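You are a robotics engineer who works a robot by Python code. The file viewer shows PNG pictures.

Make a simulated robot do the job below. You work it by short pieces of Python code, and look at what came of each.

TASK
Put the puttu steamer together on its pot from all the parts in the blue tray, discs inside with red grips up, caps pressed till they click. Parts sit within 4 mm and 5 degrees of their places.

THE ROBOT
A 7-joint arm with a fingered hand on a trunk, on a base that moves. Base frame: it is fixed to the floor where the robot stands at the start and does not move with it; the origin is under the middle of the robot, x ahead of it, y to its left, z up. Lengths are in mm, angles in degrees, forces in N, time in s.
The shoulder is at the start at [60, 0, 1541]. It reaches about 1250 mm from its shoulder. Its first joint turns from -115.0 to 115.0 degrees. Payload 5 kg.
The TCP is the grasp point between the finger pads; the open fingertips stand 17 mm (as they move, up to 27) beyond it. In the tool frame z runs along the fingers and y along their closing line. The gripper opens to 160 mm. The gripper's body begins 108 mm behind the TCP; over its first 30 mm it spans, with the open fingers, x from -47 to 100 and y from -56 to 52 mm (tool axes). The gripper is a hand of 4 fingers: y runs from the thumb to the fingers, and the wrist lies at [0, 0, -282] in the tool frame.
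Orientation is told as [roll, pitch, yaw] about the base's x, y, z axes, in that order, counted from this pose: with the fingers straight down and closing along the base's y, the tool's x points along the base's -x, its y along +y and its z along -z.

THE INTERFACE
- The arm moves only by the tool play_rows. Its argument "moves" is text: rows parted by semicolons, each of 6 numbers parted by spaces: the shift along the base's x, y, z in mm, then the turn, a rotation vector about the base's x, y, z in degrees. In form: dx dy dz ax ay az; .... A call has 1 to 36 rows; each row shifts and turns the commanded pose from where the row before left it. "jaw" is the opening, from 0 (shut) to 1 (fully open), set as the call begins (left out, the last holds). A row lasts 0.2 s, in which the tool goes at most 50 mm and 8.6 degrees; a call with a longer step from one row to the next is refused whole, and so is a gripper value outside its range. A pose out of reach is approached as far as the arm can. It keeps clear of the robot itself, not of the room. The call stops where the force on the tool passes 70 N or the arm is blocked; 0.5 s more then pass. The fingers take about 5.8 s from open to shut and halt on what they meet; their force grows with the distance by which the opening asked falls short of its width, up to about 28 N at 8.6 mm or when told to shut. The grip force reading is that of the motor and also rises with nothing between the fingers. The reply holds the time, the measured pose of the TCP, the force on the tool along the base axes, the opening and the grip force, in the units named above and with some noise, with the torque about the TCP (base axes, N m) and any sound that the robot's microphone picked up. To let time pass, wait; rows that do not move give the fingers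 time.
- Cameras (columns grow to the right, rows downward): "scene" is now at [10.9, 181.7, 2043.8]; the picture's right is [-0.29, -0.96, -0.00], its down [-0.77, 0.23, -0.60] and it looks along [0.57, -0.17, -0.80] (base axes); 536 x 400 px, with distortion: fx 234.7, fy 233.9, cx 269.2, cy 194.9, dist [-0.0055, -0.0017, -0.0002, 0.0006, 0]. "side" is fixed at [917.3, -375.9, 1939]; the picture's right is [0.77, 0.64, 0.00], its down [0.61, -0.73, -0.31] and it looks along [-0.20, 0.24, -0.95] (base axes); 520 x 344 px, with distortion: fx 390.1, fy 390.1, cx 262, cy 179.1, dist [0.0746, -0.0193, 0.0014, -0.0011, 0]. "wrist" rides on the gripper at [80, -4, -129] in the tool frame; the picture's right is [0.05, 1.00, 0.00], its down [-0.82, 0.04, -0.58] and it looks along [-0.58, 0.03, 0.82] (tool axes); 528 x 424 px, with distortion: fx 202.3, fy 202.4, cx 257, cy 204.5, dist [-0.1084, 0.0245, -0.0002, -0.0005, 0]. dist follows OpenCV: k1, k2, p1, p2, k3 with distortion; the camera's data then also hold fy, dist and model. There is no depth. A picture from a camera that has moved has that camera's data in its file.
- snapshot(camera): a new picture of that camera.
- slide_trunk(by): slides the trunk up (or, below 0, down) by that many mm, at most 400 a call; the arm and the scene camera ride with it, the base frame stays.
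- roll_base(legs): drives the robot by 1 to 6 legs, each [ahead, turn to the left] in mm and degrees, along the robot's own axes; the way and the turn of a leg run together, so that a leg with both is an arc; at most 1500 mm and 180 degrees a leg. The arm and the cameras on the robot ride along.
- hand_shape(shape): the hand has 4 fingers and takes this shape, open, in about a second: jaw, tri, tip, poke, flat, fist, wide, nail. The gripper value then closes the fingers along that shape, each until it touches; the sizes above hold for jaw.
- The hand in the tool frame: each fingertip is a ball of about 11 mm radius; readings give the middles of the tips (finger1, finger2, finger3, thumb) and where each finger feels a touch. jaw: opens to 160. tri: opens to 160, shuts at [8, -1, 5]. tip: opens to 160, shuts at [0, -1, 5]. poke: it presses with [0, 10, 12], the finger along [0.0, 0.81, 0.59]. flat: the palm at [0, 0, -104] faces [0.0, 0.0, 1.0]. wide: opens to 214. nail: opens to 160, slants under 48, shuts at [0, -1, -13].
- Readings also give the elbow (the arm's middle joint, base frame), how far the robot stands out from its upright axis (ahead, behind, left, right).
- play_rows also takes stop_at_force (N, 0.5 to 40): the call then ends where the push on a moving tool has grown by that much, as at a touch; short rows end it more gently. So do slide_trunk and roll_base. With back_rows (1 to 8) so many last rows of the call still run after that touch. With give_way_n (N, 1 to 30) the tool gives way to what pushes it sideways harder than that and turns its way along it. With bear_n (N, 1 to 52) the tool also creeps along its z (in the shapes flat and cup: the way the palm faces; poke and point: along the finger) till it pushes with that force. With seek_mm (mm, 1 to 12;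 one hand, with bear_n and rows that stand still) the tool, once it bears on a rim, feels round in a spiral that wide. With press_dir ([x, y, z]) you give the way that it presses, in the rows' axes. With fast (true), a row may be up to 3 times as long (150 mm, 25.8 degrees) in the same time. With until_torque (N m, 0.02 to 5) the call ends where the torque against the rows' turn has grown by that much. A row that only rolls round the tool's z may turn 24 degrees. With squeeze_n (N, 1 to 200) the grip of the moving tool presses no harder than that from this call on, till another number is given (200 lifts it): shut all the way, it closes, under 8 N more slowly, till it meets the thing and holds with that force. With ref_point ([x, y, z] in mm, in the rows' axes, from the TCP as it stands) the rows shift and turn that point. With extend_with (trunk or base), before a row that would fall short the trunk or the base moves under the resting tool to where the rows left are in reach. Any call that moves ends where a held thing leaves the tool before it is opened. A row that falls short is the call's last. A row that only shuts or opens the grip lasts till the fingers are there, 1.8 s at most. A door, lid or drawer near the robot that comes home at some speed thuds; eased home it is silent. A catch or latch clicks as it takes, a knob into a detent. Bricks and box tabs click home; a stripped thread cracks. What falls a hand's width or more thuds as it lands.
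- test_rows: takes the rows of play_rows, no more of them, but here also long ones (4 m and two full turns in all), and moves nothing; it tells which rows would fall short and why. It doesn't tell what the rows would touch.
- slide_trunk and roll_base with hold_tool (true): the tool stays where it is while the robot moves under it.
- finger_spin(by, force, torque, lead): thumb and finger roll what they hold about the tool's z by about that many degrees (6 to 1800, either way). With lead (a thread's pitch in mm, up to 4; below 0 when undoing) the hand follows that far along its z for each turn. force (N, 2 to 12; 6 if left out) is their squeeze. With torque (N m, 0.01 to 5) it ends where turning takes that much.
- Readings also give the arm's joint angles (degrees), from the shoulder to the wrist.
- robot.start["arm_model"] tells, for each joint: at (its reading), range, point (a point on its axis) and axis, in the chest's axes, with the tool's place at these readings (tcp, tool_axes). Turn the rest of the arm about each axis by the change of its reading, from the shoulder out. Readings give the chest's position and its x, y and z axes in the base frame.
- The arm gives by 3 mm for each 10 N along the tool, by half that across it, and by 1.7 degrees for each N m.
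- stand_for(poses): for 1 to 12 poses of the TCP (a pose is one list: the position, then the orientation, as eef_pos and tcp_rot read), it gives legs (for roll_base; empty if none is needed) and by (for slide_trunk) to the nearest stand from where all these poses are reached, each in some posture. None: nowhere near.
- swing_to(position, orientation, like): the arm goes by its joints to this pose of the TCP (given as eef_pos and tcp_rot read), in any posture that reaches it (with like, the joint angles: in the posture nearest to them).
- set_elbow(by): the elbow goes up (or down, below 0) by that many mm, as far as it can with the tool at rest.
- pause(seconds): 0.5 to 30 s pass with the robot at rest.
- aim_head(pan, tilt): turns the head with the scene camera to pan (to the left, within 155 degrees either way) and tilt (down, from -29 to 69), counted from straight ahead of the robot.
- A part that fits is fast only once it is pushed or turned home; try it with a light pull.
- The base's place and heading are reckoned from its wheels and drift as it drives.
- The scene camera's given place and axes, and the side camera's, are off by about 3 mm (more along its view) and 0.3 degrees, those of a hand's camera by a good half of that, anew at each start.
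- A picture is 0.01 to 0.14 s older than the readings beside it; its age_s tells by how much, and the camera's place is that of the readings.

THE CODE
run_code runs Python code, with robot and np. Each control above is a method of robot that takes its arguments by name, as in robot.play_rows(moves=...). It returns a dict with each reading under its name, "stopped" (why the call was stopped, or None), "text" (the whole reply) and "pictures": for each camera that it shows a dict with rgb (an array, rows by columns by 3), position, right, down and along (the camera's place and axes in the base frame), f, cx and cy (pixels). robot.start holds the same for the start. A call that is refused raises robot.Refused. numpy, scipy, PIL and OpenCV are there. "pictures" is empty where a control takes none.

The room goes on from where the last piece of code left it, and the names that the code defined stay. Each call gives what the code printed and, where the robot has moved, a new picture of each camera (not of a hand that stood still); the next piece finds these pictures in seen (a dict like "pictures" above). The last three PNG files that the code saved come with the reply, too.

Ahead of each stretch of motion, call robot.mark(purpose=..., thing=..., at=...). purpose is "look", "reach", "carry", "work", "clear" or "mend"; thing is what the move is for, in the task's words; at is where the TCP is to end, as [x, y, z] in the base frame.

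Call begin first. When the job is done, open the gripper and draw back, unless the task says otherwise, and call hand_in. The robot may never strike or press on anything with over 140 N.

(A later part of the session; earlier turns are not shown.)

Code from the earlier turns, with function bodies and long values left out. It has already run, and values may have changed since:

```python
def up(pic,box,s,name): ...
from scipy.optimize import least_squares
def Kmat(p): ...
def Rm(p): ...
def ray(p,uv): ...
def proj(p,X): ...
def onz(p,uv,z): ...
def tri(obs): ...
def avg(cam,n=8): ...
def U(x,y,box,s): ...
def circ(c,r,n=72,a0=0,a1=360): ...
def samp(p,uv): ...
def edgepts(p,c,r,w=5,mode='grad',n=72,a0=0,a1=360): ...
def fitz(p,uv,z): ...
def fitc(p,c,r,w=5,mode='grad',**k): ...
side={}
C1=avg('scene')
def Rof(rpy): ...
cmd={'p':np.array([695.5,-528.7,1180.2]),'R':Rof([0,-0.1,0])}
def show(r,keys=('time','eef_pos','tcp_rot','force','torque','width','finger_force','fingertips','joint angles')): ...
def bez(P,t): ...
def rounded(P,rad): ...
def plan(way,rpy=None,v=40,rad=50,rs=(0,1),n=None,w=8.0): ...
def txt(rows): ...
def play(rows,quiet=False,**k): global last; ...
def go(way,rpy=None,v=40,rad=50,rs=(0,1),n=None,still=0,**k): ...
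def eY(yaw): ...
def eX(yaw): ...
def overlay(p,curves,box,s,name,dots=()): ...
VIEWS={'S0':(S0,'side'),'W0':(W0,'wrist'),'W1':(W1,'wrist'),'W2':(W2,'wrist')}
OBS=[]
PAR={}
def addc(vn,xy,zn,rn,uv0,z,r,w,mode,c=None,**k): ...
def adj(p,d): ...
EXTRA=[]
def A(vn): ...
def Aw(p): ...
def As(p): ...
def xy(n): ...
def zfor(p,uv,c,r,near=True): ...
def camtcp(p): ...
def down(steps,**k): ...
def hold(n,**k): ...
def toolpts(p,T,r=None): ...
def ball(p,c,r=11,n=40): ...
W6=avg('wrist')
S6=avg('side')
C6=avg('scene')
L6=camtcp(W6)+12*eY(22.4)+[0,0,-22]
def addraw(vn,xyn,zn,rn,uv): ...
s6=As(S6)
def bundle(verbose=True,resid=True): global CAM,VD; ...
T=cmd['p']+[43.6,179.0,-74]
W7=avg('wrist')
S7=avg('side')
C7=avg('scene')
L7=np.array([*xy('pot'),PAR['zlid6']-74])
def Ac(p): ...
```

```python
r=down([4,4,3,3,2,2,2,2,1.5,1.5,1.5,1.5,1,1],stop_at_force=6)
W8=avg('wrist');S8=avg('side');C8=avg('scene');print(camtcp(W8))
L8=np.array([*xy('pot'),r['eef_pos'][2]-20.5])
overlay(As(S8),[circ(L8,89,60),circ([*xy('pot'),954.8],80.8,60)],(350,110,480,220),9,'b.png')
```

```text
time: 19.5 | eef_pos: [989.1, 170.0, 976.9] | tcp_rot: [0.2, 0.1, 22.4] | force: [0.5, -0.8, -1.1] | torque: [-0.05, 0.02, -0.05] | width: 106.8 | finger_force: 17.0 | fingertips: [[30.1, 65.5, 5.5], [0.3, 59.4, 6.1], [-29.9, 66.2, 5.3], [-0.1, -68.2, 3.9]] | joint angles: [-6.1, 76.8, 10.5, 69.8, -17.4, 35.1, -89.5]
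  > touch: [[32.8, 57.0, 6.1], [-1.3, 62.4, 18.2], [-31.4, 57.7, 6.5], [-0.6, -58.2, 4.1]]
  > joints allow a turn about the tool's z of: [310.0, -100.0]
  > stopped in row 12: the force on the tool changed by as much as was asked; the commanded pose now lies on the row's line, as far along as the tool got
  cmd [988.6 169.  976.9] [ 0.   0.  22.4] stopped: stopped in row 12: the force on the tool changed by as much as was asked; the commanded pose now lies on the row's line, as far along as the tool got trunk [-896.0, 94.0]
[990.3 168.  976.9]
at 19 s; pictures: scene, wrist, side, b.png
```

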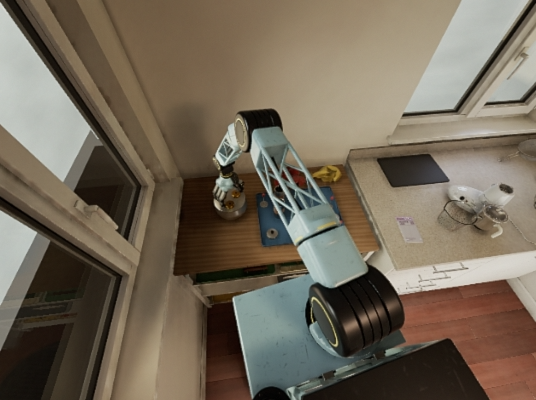

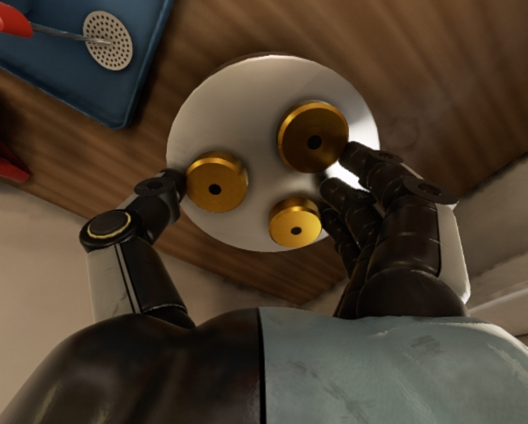

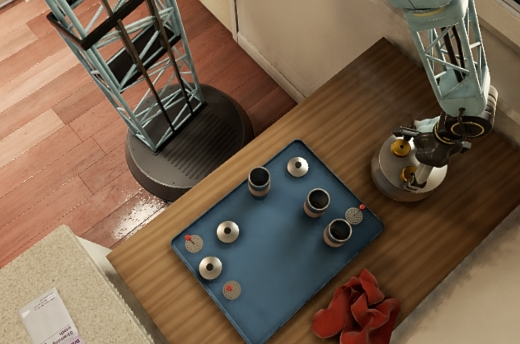

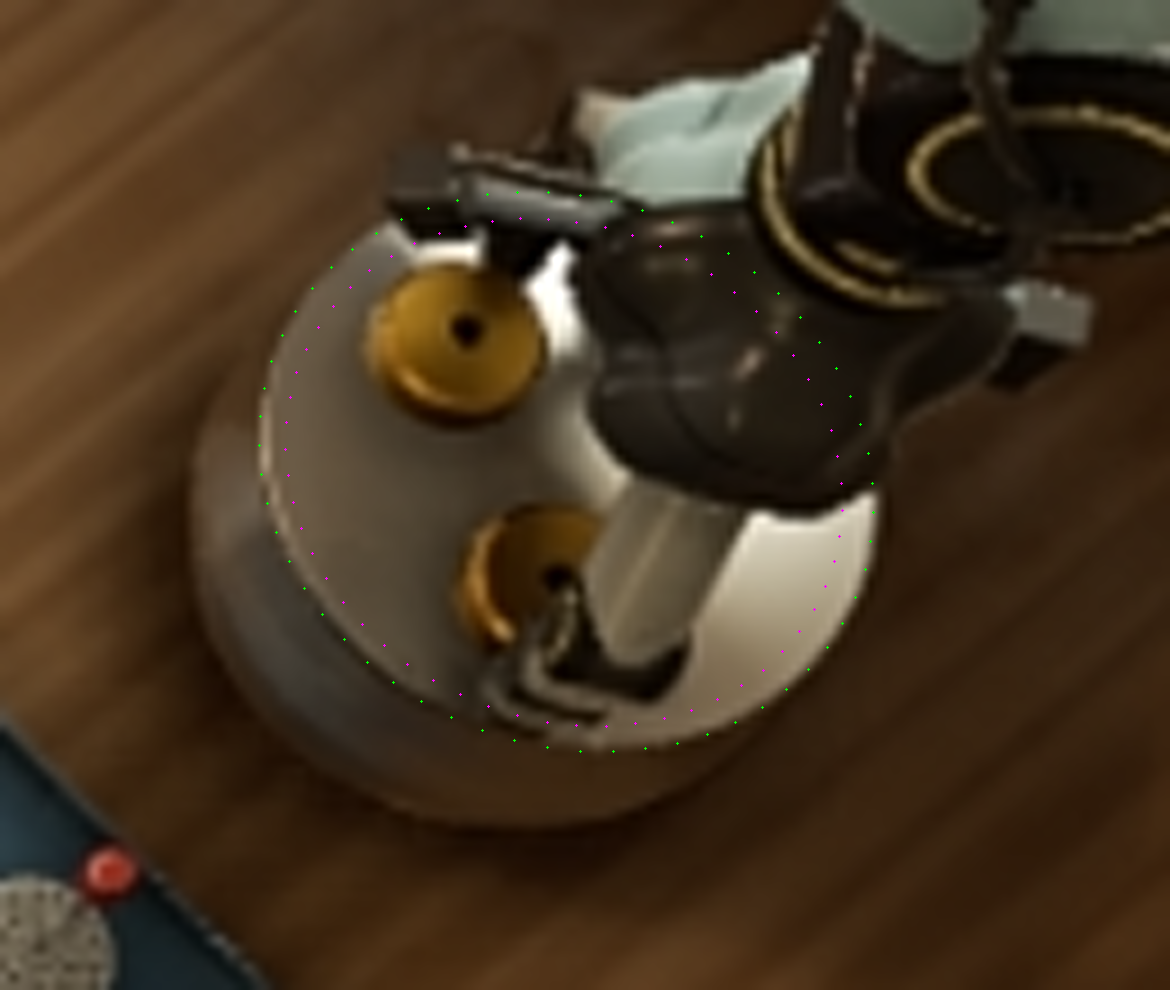

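```python
robot.mark(purpose='clear',thing='steamer lid with nozzles',at=[988.6,169,1040])
r=hold(1,jaw=128/160)
W9=avg('wrist');print(camtcp(W9))
r=play([[0,0,5,0,0,0],[0,0,15,0,0,0],[0,0,15,0,0,0]],quiet=True)
W10=avg('wrist');print(camtcp(W10))
tB=xy('tubeB')
robot.mark(purpose='reach',thing='first tube',at=[float(tB[0]),float(tB[1]),972])
r=go([[980,150,1075],[tB[0]+8,tB[1]+15,1075],[*tB,1030]],None,v=40,rad=60,jaw=80/160)
W11=avg('wrist');S11=avg('side');C11=avg('scene');print(camtcp(W11))
overlay(Aw(W11),[circ([*tB,993.3],24.7,60),circ([*xy('tubeC'),993.3],24.7,60)],(130,40,400,300),4,'a.png')
overlay(As(S11),[circ(L8,89,60),circ([*xy('pot'),954.8],80.8,60)],(350,110,480,220),9,'b.png')
```

```text
time: 21.0 | eef_pos: [989.2, 170.1, 976.7] | tcp_rot: [0.4, -0.1, 22.5] | force: [-0.6, 0.8, -0.1] | torque: [0.01, 0.0, -0.01] | width: 129.4 | finger_force: 0.0 | fingertips: [[29.7, 74.9, 6.8], [-0.7, 73.4, 7.4], [-30.4, 75.2, 7.4], [-0.1, -77.1, 4.1]] | joint angles: [-6.0, 76.8, 10.5, 69.7, -17.4, 35.0, -89.6]
  > mean force: [-0.09, -0.38, 0.24]
  > joints allow a turn about the tool's z of: [310.0, -100.0]
  cmd [988.6 169.  976.9] [ 0.   0.  22.4] stopped: None trunk [-896.0, 94.0]
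[989.8 169.4 977.9]
[ 989.8  168.  1010.8]
time: 24.7 | eef_pos: [857.3, -75.7, 1031.7] | tcp_rot: [0.1, 0.2, 22.5] | force: [0.7, -0.3, 0.3] | torque: [0.0, 0.02, 0.01] | width: 80.4 | finger_force: 0.1 | fingertips: [[29.7, 50.1, 6.0], [0.1, 51.3, 6.5], [-30.1, 49.7, 5.2], [0.1, -54.0, 4.3]] | joint angles: [13.7, 62.3, 8.8, 100.2, -24.1, 19.5, -99.2]
  > joints allow a turn about the tool's z of: [340.0, -100.0]
  cmd [ 857.2  -75.9 1030. ] [ 0.   0.  22.4] stopped: None trunk [-896.0, 94.0]
[ 856.9  -76.  1030. ]
at 25 s; pictures: scene, wrist, side, a.png, b.png
```

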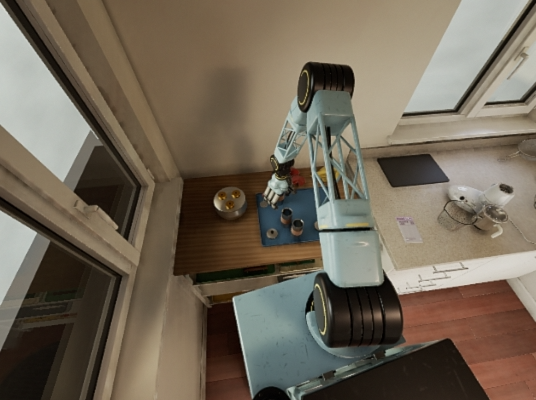

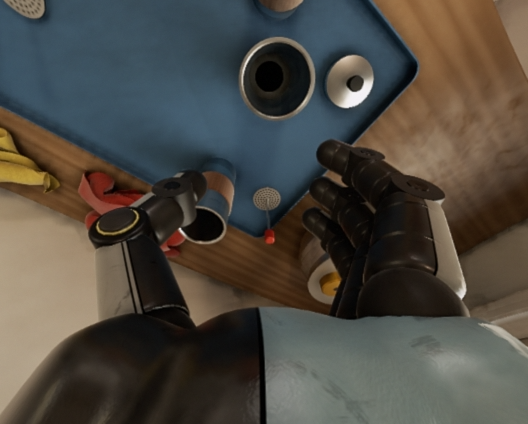

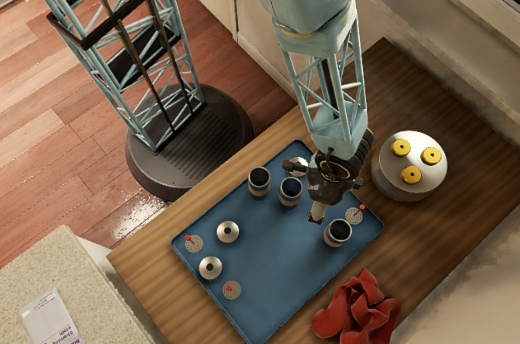

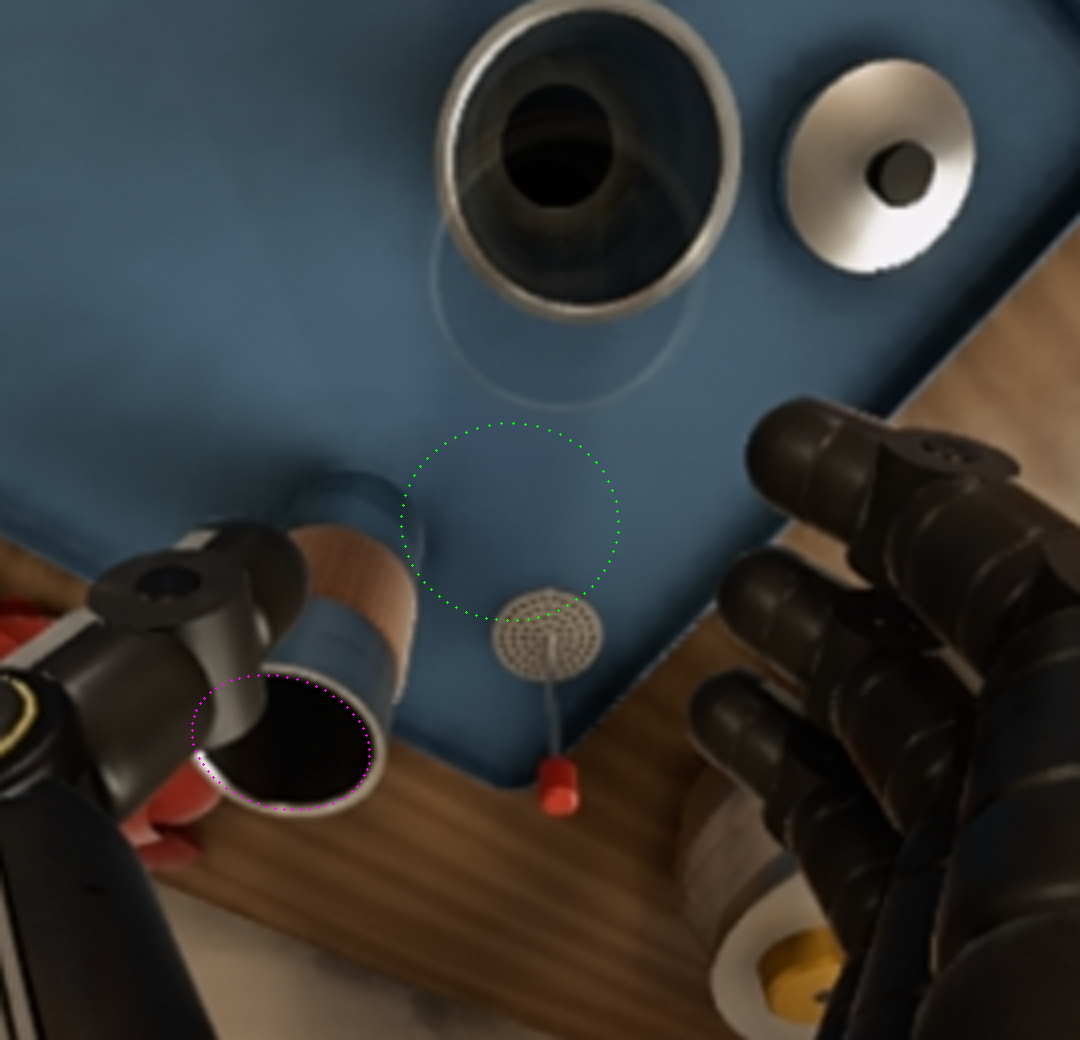

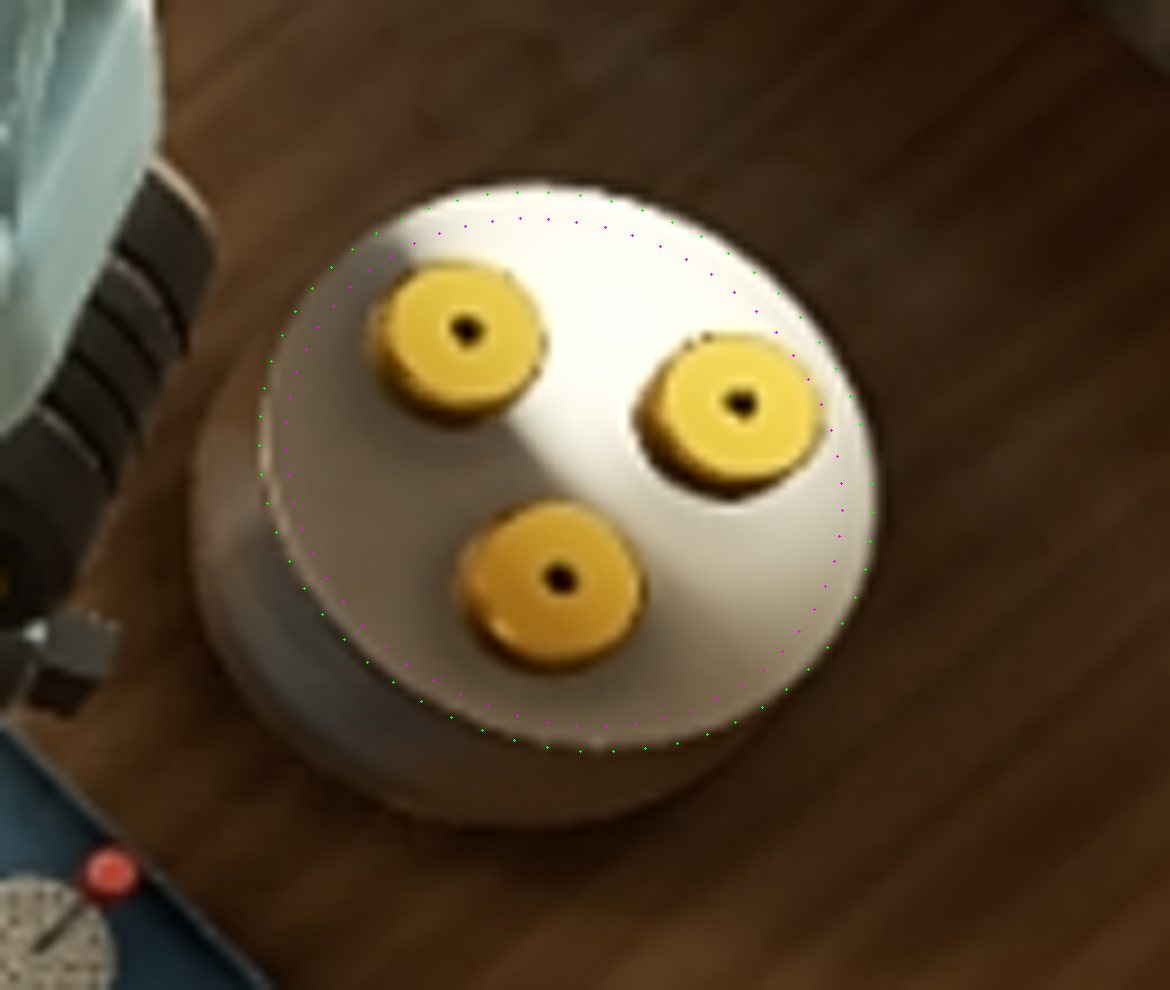

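```python
W11=avg('wrist');S11=avg('side');C11=avg('scene')
VIEWS['W11']=(W11,'wrist');VIEWS['S11']=(S11,'side');VIEWS['W9']=(W9,'wrist');VIEWS['W10']=(W10,'wrist')
OBS[:]=[o for o in OBS if not (o[0]=='W6' and o[3]=='rtout')]
b=(130,40)
f=addc('W11','tubeB2','ztube','rtin',U(588,160,b,4),994,24.5,2,'rise')
addc('W11','tubeB2','ztube','rtout',None,994,28,1.5,'rbfall',c=f[0])
addc('W11','discA','zdisc','rdisc',U(548,636,b,4),866,24,3,'rbfall')
addc('W11','tubeC','ztube','rtin',None,994,24.5,2.5,'rise',c=[*xy('tubeC'),993],a0=-40,a1=190)
addc('S11','tubeB2','ztube','rSztube',(291,187),994,26.7,4,'peak')
for k in ['tubeA','tubeC']: print(k,fitc(As(S11),[*xy(k),993.3],26.7,4,'peak')[:3],xy(k))
for k in ['discA','discB','discC']: print(k,fitc(As(S11),[*xy(k),866],24,4,'rbfall')[:3],xy(k))
for k,u in [('N1',(466,329)),('N2',(741,403)),('N3',(561,578))]:
    addc('S11',k,'zN','rSznoz2',U(*u,(350,110),9),975,4.6,3,'rise')
    c=onz(As(S11),U(*u,(350,110),9),975)
    for v in ['W9','W10']: addc(v,k,'zN','rhole',None,975,4.8,3,'rise',c=c)
addc('S11','capA','zknob','rSknob',None,896,9,3,'rise',c=side['kcapA'][0])
addc('S11','capB','zknob','rSknob',None,896,9,3,'rise',c=side['kcapB'][0])
addc('S11','capC','zknob','rSknob',None,896,9,3,'rise',c=side['kcapC'][0])
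addc('W11','capA','zknob','rknob',U(905,173,b,4),897,8.5,2,'rise',a0=0,a1=220)
addc('W2','capA','zknob','rknob',U(632,1042,(400,0),7),897,8.5,2,'fall')
import time;t=time.time();bundle();print(time.time()-t)
overlay(A('W11'),[circ([*xy('tubeB2'),z],24.7,60) for z in (993.3,890)]+[circ([*xy('tubeB2'),890],17,60)],(230,30,380,130),8,'a.png')
```

```text
W11 tubeB2 ztube [786.2 -94.3 994. ] 24.25 0.07 72
W11 tubeB2 ztube [786.1 -94.2 994. ] 27.56 0.05 72
W11 discA zdisc [953.1 -12.2 866. ] 24.07 0.1 72
W11 tubeC ztube [ 942.3 -103.3  993. ] 24.21 0.17 72
S11 tubeB2 ztube [ 786.  -103.8  994. ] 26.57 0.28 72
tubeA (array([ 704.4, -126.2,  993.3]), np.float64(26.89), np.float64(0.38)) [ 704.3 -125.9]
tubeC (array([ 944.4, -104.5,  993.3]), np.float64(26.65), np.float64(0.27)) [ 944.2 -104.6]
discA (array([953.8, -12. , 866. ]), np.float64(24.16), np.float64(0.16)) [953.8 -12. ]
discB (array([ 664.2, -355.9,  866. ]), np.float64(24.13), np.float64(0.12)) [ 664.3 -356. ]
discC (array([ 823.3, -381. ,  866. ]), np.float64(23.87), np.float64(0.13)) [ 823.3 -381. ]
S11 N1 zN [936.9 177.8 975. ] 4.54 0.19 72
W9 N1 zN [938.8 187.8 975. ] 4.9 0.01 72
W10 N1 zN [938.6 185.9 975. ] 4.82 0.02 72
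S11 N2 zN [1010.3  208.6  975. ] 4.28 0.2 72
W9 N2 zN [1011.8  218.2  975. ] 4.8 0.1 72
W10 N2 zN [1011.5  216.5  975. ] 4.69 0.1 72
S11 N3 zN [1000.5  129.6  975. ] 4.52 0.1 72
W9 N3 zN [1001.8  139.7  975. ] 4.82 0.02 72
W10 N3 zN [1001.6  138.2  975. ] 4.78 0.1 72
S11 capA zknob [744.2 -10.2 894. ] 9.1 0.26 64
S11 capB zknob [ 715.5 -282.   894. ] 9.21 0.2 72
S11 capC zknob [ 743.7 -383.1  894. ] 9.22 0.19 72
W11 capA zknob [746.   -1.5 897. ] 8.88 0.2 72
W2 capA zknob [746.3   0.5 897. ] 8.18 0.14 72
lid.x 876.3±1.5; lid.y -253.4±1.4; zlid 875.9±1.2; rSzlid 89.2±0.2; pot.x 984.1±1.6; pot.y 179.7±1.6; zpot 954.6±1.5; rSzpot 80.9±0.3; noz1.x 830.6±1.5; noz1.y -247.4±1.4; znoz 894.6±1.3; rSznoz 4.7±0.2; noz2.x 904.2±1.5; noz2.y -217.1±1.4; noz3.x 893.7±1.5; noz3.y -295.9±1.4; tubeA.x 704.6±1.4; tubeA.y -125.9±1.3; ztube 992.8±1.3; rSztube 26.8±0.1; tubeB.x 857.7±1.4; tubeB.y -76.0±1.3; tubeC.x 944.5±1.5; tubeC.y -104.5±1.4; discA.x 954.5±1.6; discA.y -12.3±1.4; zdisc 865.8±1.4; rSzdisc 24.0±0.2; discB.x 664.6±1.5; discB.y -356.3±1.4; discC.x 823.7±1.5; discC.y -381.4±1.4; rlid 89.0±0.3; rhole 4.8±0.0; rdisc 24.1±0.1; rhole1 4.7±0.3; rtube 27.0±0.3; lid6.x 940.2±1.4; lid6.y 0.6±1.4; zlid6 1051.8±1.3; rtin 24.7±0.1; rtout 28.1±0.1; rCl 90.1±0.6; rCd 23.2±0.3; rCt 23.1±0.3; tubeB2.x 785.9±1.4; tubeB2.y -95.3±1.3; N1.x 937.8±1.5; N1.y 186.9±1.5; zN 974.6±1.5; rSznoz2 4.5±0.2; N2.x 1011.8±1.6; N2.y 218.1±1.5; N3.x 1001.8±1.5; N3.y 138.5±1.4; capA.x 745.7±1.4; capA.y -2.9±1.4; zknob 899.7±1.6; rSknob 9.2±0.2; capB.x 716.8±1.5; capB.y -274.2±1.4; capC.x 744.8±1.5; capC.y -374.8±1.4; rknob 8.5±0.2
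{'wrist': [-0.41, -0.24, -2.24, 0.12, -0.05, 0.07], 'side': [1.62, -3.4, 0.58, -0.14, -0.22, -0.03], 'scene': [-0.66, 0.19, -1.22, 0.09, 0.07, 0.08]} cost 112.8
[('S0', 'pot', 2.3), ('S0', 'tubeA', 2.1), ('W1', 'pot', 2.3), ('W6', 'lid6', 2.2), ('W6', 'tubeC', 2.1), ('C6', 'tubeA', 2.3), ('W11', 'tubeC', 2.4), ('W9', 'N1', 5.4), ('W9', 'N2', 4.4), ('W9', 'N3', 4.1), ('S11', 'capA', 2.7)]
6.0343499183654785
at 25 s; pictures: a.png
```

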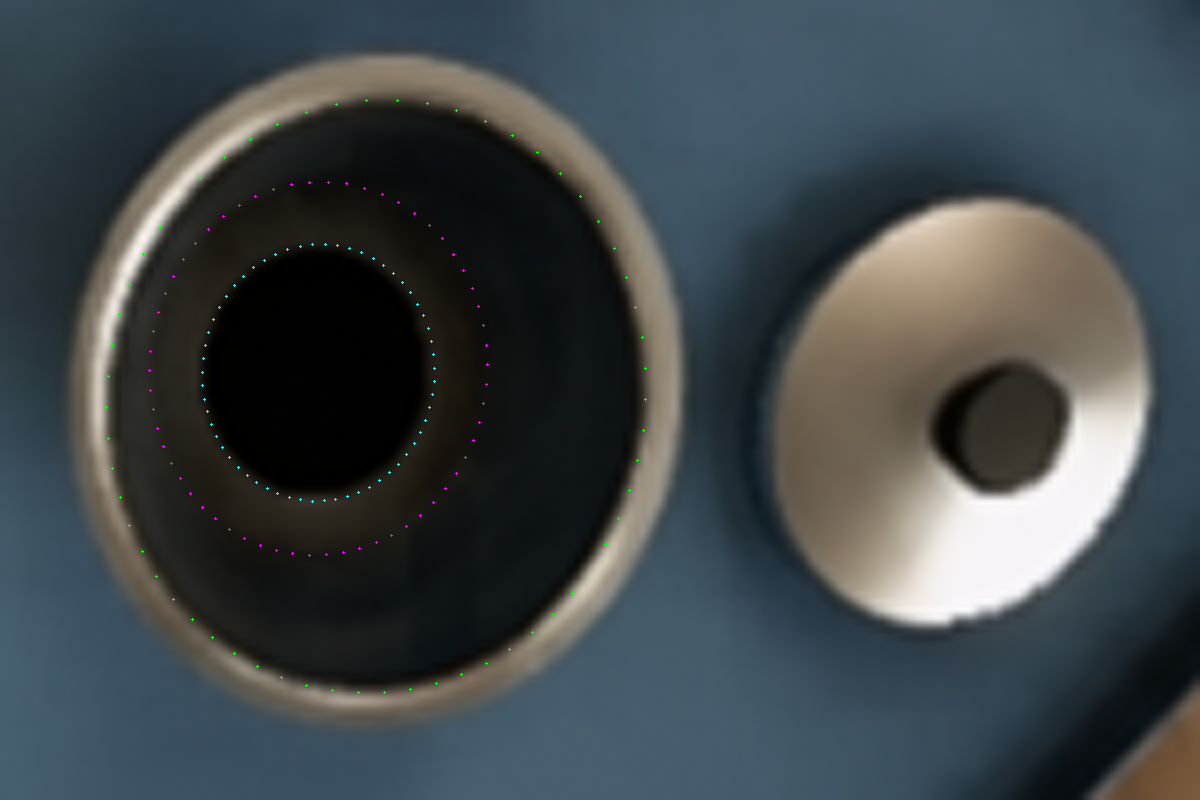

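```python
OBS[:]=[o for o in OBS if o[0]!='W9']; VIEWS.pop('W9')
_avg=avg
def avg(cam,n=6):
    robot.snapshot(camera=cam); return _avg(cam,n)
tB=xy('tubeB2')
robot.mark(purpose='reach',thing='first tube',at=[float(tB[0]),float(tB[1]),972])
r=go([[*tB,1028],[*tB,972]],None,v=25,rad=35)
W12=avg('wrist');print(camtcp(W12))
f=fitc(Aw(W12),[*tB,992.8],24.7,2,'rise');print(f[:3])
overlay(Aw(W12),[circ([*tB,992.8],24.7,60),circ([*tB,864.5],28.1,60)],(130,80,400,320),4,'a.png')
```

```text
time: 26.9 | eef_pos: [787.2, -94.6, 971.4] | tcp_rot: [0.1, 0.2, 22.5] | force: [-0.7, 0.0, -0.3] | torque: [0.03, -0.03, -0.02] | width: 80.5 | finger_force: 0.0 | fingertips: [[29.7, 50.1, 6.0], [0.1, 51.3, 6.5], [-30.1, 49.7, 5.2], [0.1, -54.0, 4.3]] | joint angles: [13.1, 66.1, 4.1, 106.5, -26.8, 8.5, -97.4]
  > joints allow a turn about the tool's z of: [360.0, -110.0]
  cmd [785.9 -95.3 972. ] [ 0.   0.  22.4] stopped: None trunk [-896.0, 94.0]
[787.  -95.  971.4]
(array([785.3, -94.9, 992.8]), np.float64(24.8), np.float64(0.18))
at 27 s; pictures: scene, wrist, side, a.png
```

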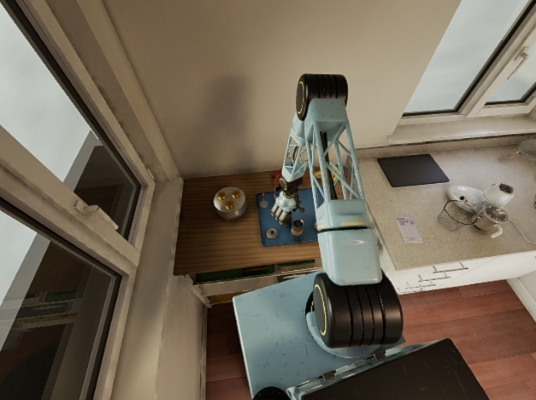

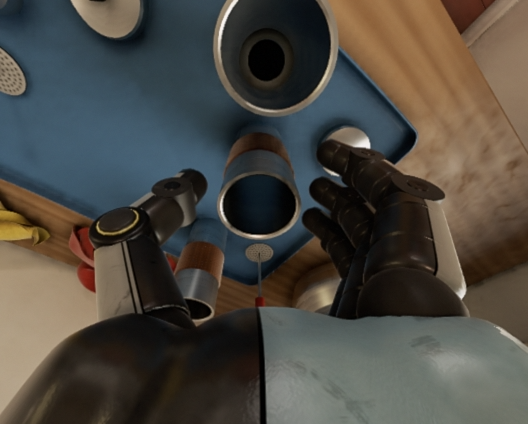

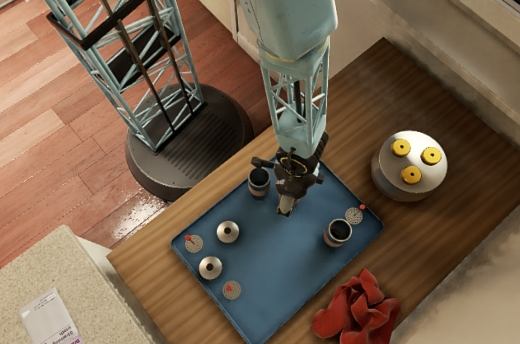

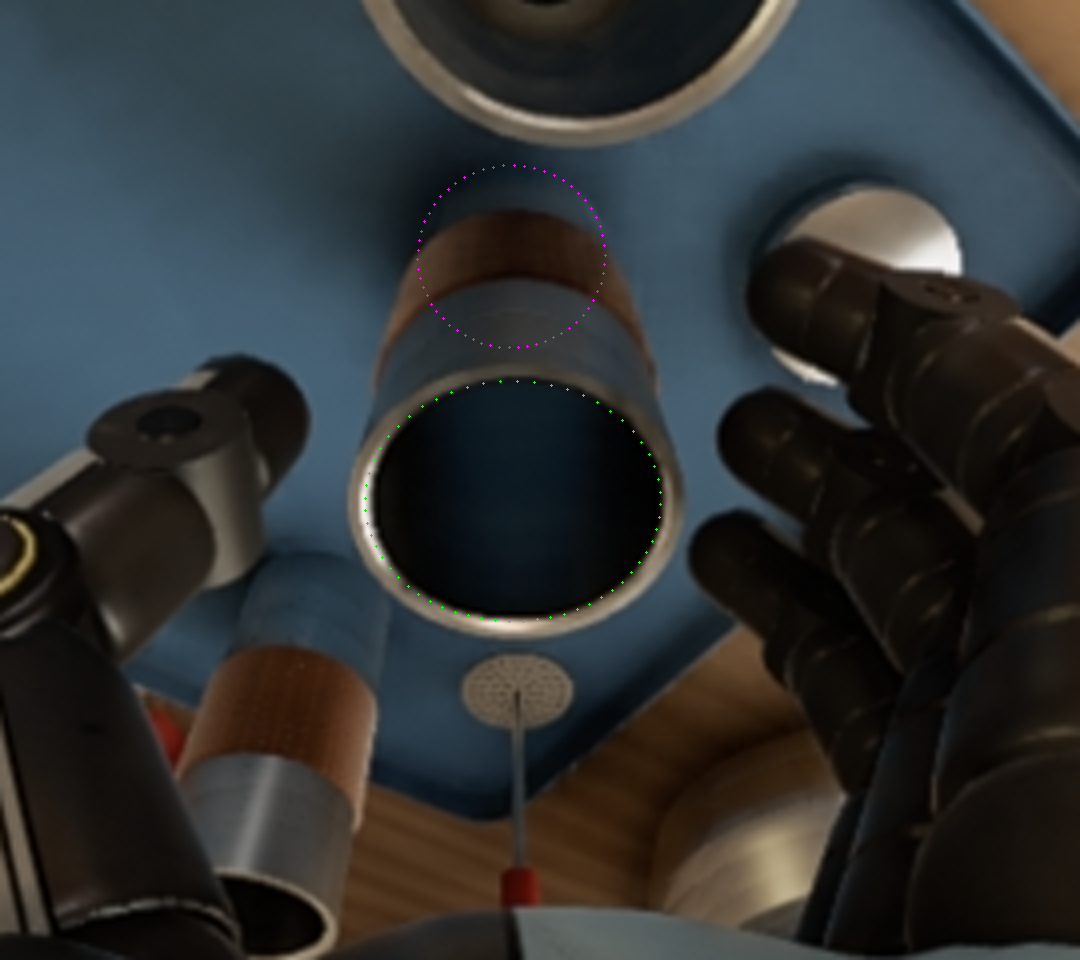

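```python
VIEWS['W12']=(W12,'wrist')
addc('W12','tubeB2','ztube','rtin',None,993,24.5,2,'rise',c=[*tB,993])
addc('W12','tubeA','ztube','rtin',None,993,24.5,2,'rise',c=[*xy('tubeA'),993],a0=-100,a1=140)
r=hold(2,jaw=20/160,squeeze_n=15)
W13=avg('wrist');print(camtcp(W13))
f=fitc(Aw(W13),[*tB,992.8],24.7,2,'rise');print(f[:3])
overlay(Aw(W13),[circ([*tB,992.8],24.7,60),circ([*tB,864.5],28.1,60)],(130,80,400,320),4,'a.png')
```

```text
W12 tubeB2 ztube [784.9 -94.8 993. ] 24.31 0.17 72
W12 tubeA ztube [ 705.5 -124.8  993. ] 24.4 0.06 72
time: 28.5 | eef_pos: [786.0, -94.9, 971.3] | tcp_rot: [0.1, 0.2, 22.5] | force: [0.2, -0.6, 1.0] | torque: [-0.03, -0.02, 0.05] | width: 42.8 | finger_force: 14.8 | fingertips: [[29.8, 24.0, 5.2], [-0.3, 39.3, 6.4], [-29.6, 25.2, 5.6], [0.9, -34.1, 3.1]] | joint angles: [13.0, 66.0, 4.0, 106.7, -26.8, 8.4, -97.3]
  > mean force: [0.06, -0.33, 0.11]
  > touch: [[22.9, 19.5, 5.0], [-1.1, 30.6, 7.3], [-22.9, 20.0, 4.5], [0.1, -25.2, 4.0]]
  > joints allow a turn about the tool's z of: [360.0, -110.0]
  cmd [785.9 -95.3 972. ] [ 0.   0.  22.4] stopped: None trunk [-896.0, 94.0]
[787.  -94.3 971.3]
(array([785.9, -94.2, 992.8]), np.float64(25.36), np.float64(0.61))
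at 29 s; pictures: scene, wrist, side, a.png
```

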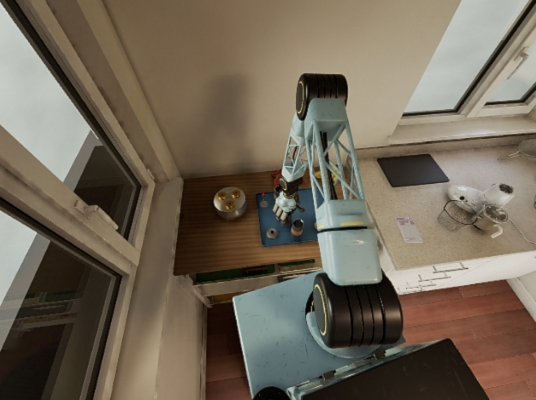

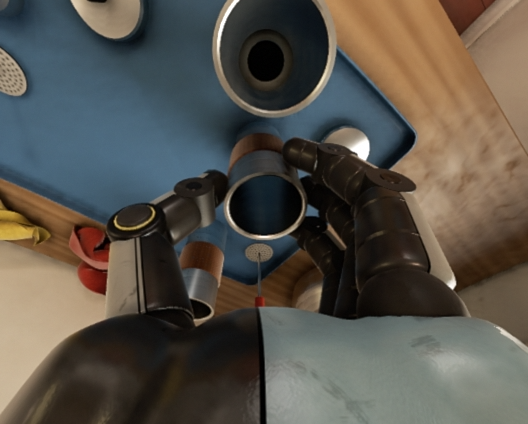

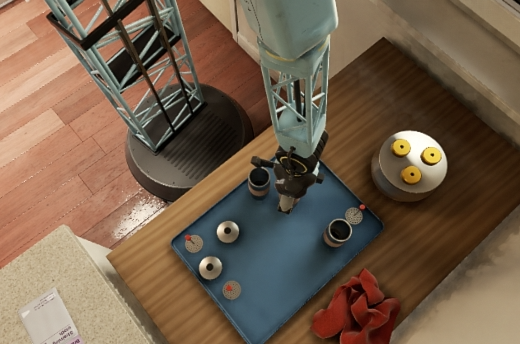

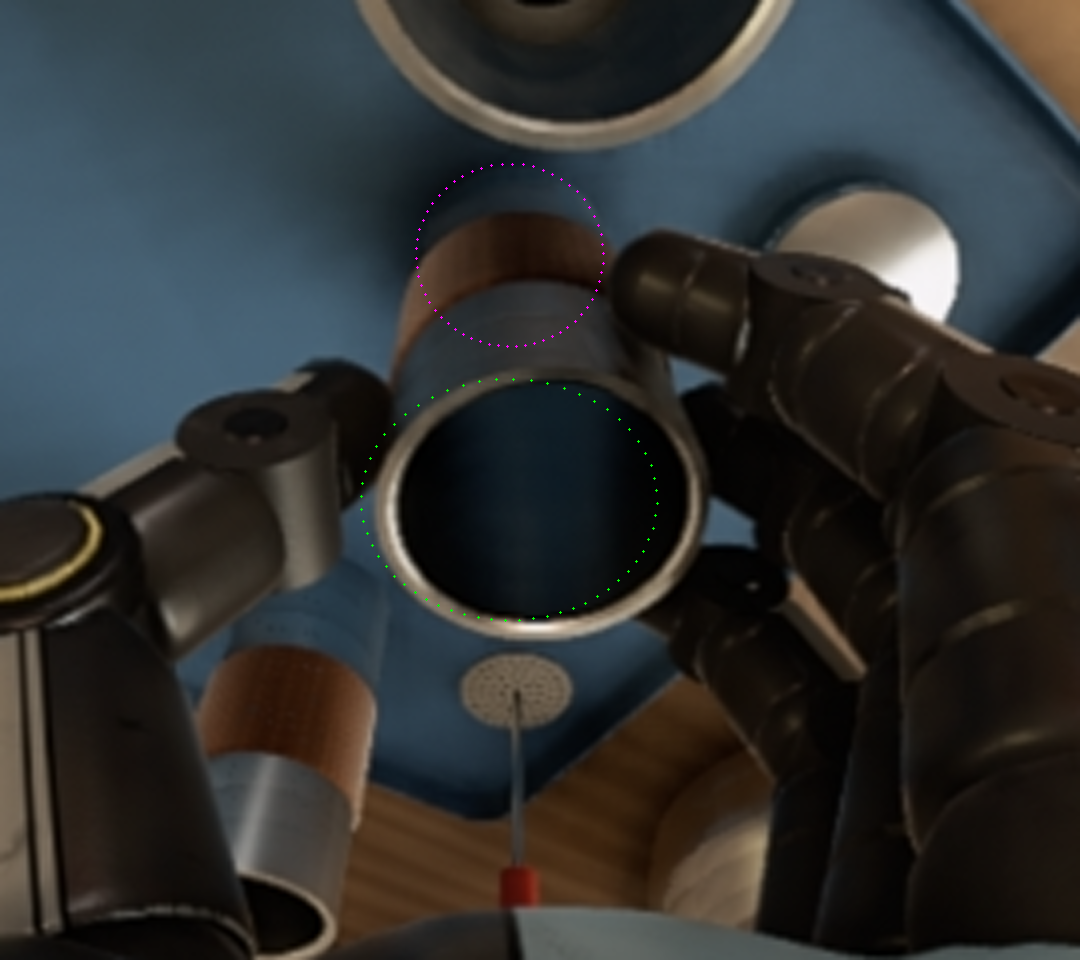

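```python
def fitfix(p,c,r,w,mode,a0,a1,n=40):
    c=np.array(c,float)
    for i in range(3):
        uv=edgepts(p,c,r,w,mode,n=n,a0=a0,a1=a1); X=np.array([onz(p,u,c[2]) for u in uv])[:,:2]
        s=least_squares(lambda v:np.linalg.norm(X-v,axis=1)-r,c[:2],loss='cauchy',f_scale=.4); c[:2]=s.x
    return c,float(np.median(abs(s.fun))),uv
_e=edgepts
def edgepts(p,c,r,w=5,mode='grad',n=72,a0=0,a1=360):
    if mode in('rbrise','hrise','hfall','lrise','lfall'):
        A_=np.radians(np.linspace(a0,a1,n,endpoint=False)); rr=np.linspace(r-w,r+w,61)
        X=np.array([[c[0]+q*np.cos(a),c[1]+q*np.sin(a),c[2]] for a in A_ for q in rr])
        uv=proj(p,X); s=samp(p,uv).reshape(n,61,3); uv=uv.reshape(n,61,2)
        h=s[...,0]-s[...,2]
        if mode[0]=='h': h=h/(s.sum(2)+20)
        if mode[0]=='l': h=np.log(np.maximum(s.sum(2),0)+40)
        g=np.gradient(h,axis=1)*(1 if 'rise' in mode else -1)
        i=g.argmax(1); ok=(i>1)&(i<59); return uv[np.arange(n),i][ok]
    return _e(p,c,r,w,mode,n,a0,a1)
def tubefit(W,ztop,yaw,uv0=(265,206),name=None):
    p=Aw(W); c=onz(p,uv0,ztop); f=fitc(p,c,24.5,3,'rise'); top=f[0]; a=yaw+180
    b1=fitfix(p,top+[0,0,-37.5],28.1,3,'hrise',a-55,a+55)
    b2=fitfix(p,b1[0]+[0,0,-40.5],29.3,3,'hfall',a-55,a+55)
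    print('top',top,float(f[1]),float(f[2]),'band top',b1[0],round(b1[1],2),'band bottom',b2[0],round(b2[1],2))
    if name: overlay(p,[],(190,90,340,250),7,name,[f[3],b1[2],b2[2]])
    return top,b1[0],b2[0]
ref=tubefit(W12,992.8,22.4,(259,205),'a.png'); t=tubefit(W13,992.8,22.4,name='b.png')
print([a-b for a,b in zip(t,ref)])
```

```text
top [785.3 -94.9 992.8] 24.79 0.19 band top [786.1 -94.4 955.3] 0.19 band bottom [786.2 -95.9 914.8] 0.4
top [783.9 -90.2 992.8] 24.85 0.21 band top [784.8 -90.2 955.3] 0.19 band bottom [785.6 -93.1 914.8] 0.41
[array([-1.4,  4.7,  0. ]), array([-1.3,  4.2,  0. ]), array([-0.6,  2.7,  0. ])]
at 29 s; pictures: a.png, b.png
```

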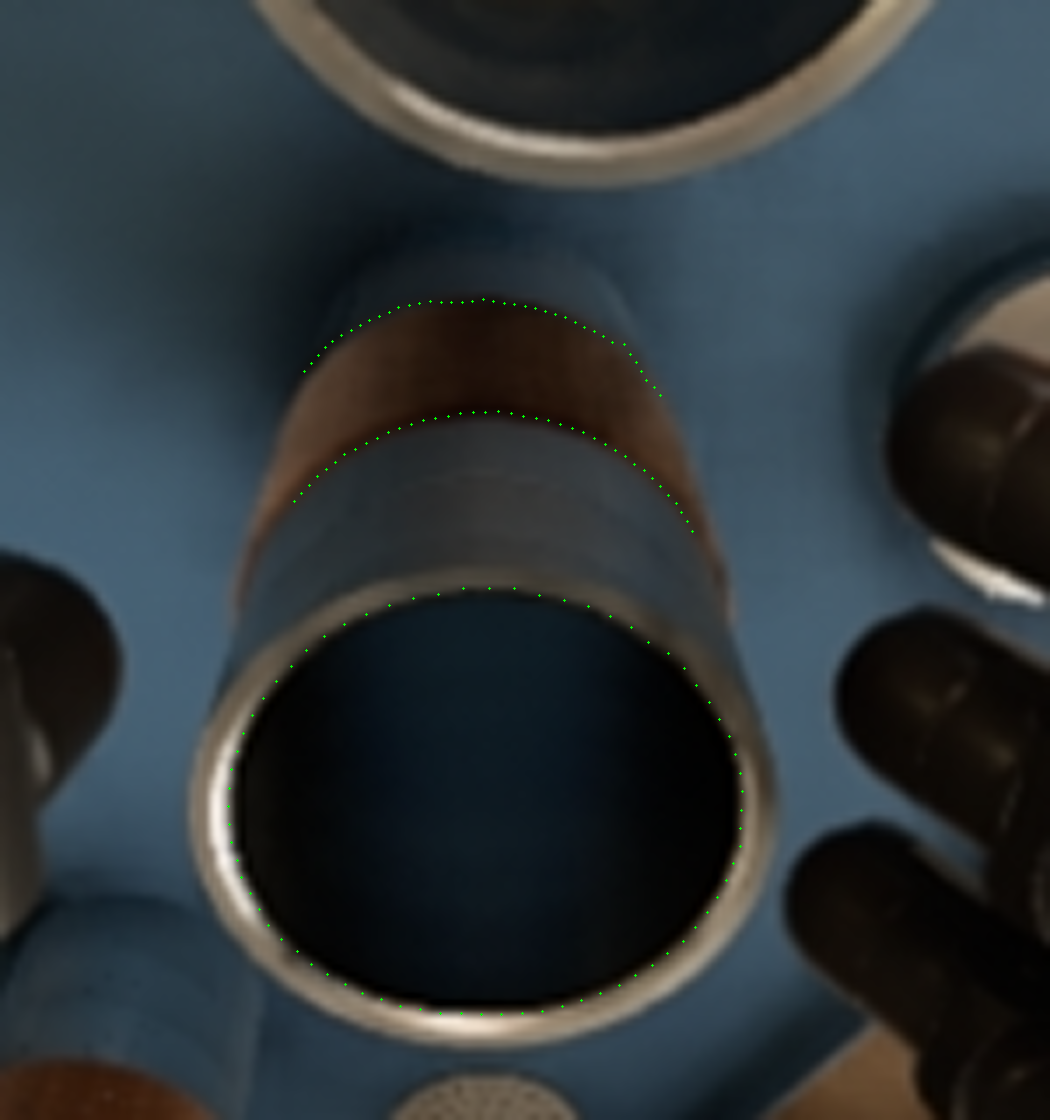

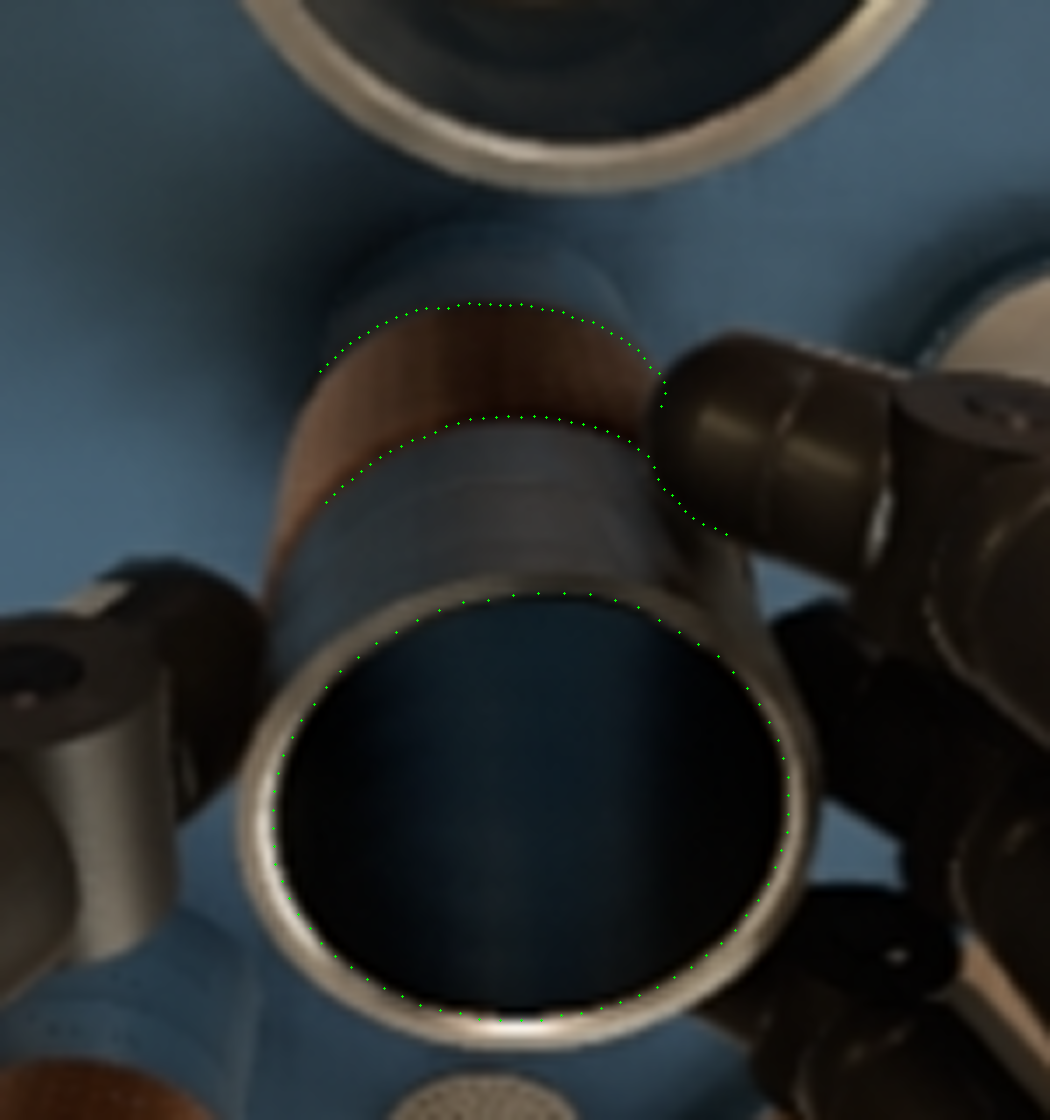

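```python
N=xy('N3'); T=np.array([*N,1094])-2.0*eY(22.4)
robot.mark(purpose='carry',thing='first tube',at=[float(T[0]),float(T[1]),1065])
r=go([[*cmd['p'][:2],1125],[T[0],T[1],1135],T],None,v=35,rad=[90,35],still=2)
W14=avg('wrist');S14=avg('side');C14=avg('scene');print(camtcp(W14))
zt=camtcp(W14)[2]+21.5
t=tubefit(W14,zt,22.4); print([a-b+ref[0]*[1,1,0] for a,b in zip(t,ref)])
for k in ['N1','N2']: print(k,fitc(Aw(W14),[*xy(k),974.6],4.8,3,'rise')[:3],xy(k))
cs=[circ([*N,zt-128.5],28.1,50),circ([*N,974.6],21,50),circ([*N,zt-78],29.3,50)]
overlay(Aw(W14),cs,(190,60,360,250),6,'a.png');overlay(As(S14),cs,(380,120,470,205),12,'b.png');overlay(Ac(C14),cs,(210,165,260,220),18,'c.png')
```

```text
time: 32.3 | eef_pos: [1004.5, 137.4, 1093.9] | tcp_rot: [0.1, -0.2, 22.4] | force: [-0.4, 1.0, -1.4] | torque: [-0.01, 0.01, 0.03] | width: 42.8 | finger_force: 15.1 | fingertips: [[29.8, 24.0, 5.2], [-0.3, 39.3, 6.4], [-30.4, 24.5, 4.6], [0.4, -35.1, 4.7]] | joint angles: [-2.2, 66.4, 12.7, 75.5, -18.1, 39.9, -91.1]
  > mean force: [-0.01, 0.19, -1.68]
  > touch: [[23.1, 19.1, 4.7], [-1.4, 31.3, 6.6], [-23.5, 19.3, 5.2], [0.6, -25.1, 3.7]]
  > joints allow a turn about the tool's z of: [310.0, -100.0]
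  cmd [1002.6  136.6 1094. ] [ 0.   0.  22.4] stopped: None trunk [-896.0, 94.0]
[1003.3  135.8 1094. ]
top [ 999.9  139.9 1115.5] 24.95 0.21 band top [1001.6  140.5 1078. ] 0.1 band bottom [1001.6  136.9 1037.5] 0.16
[array([999.9, 139.9, 122.7]), array([1000.8,  140. ,  122.7]), array([1000.7,  137.9,  122.7])]
N1 (array([937.5, 186.1, 974.6]), np.float64(4.87), np.float64(0.1)) [937.8 186.9]
N2 (array([1009.1,  216.7,  974.6]), np.float64(5.99), np.float64(0.39)) [1011.8  218.1]
at 32 s; pictures: scene, wrist, side, a.png, b.png, c.png
```

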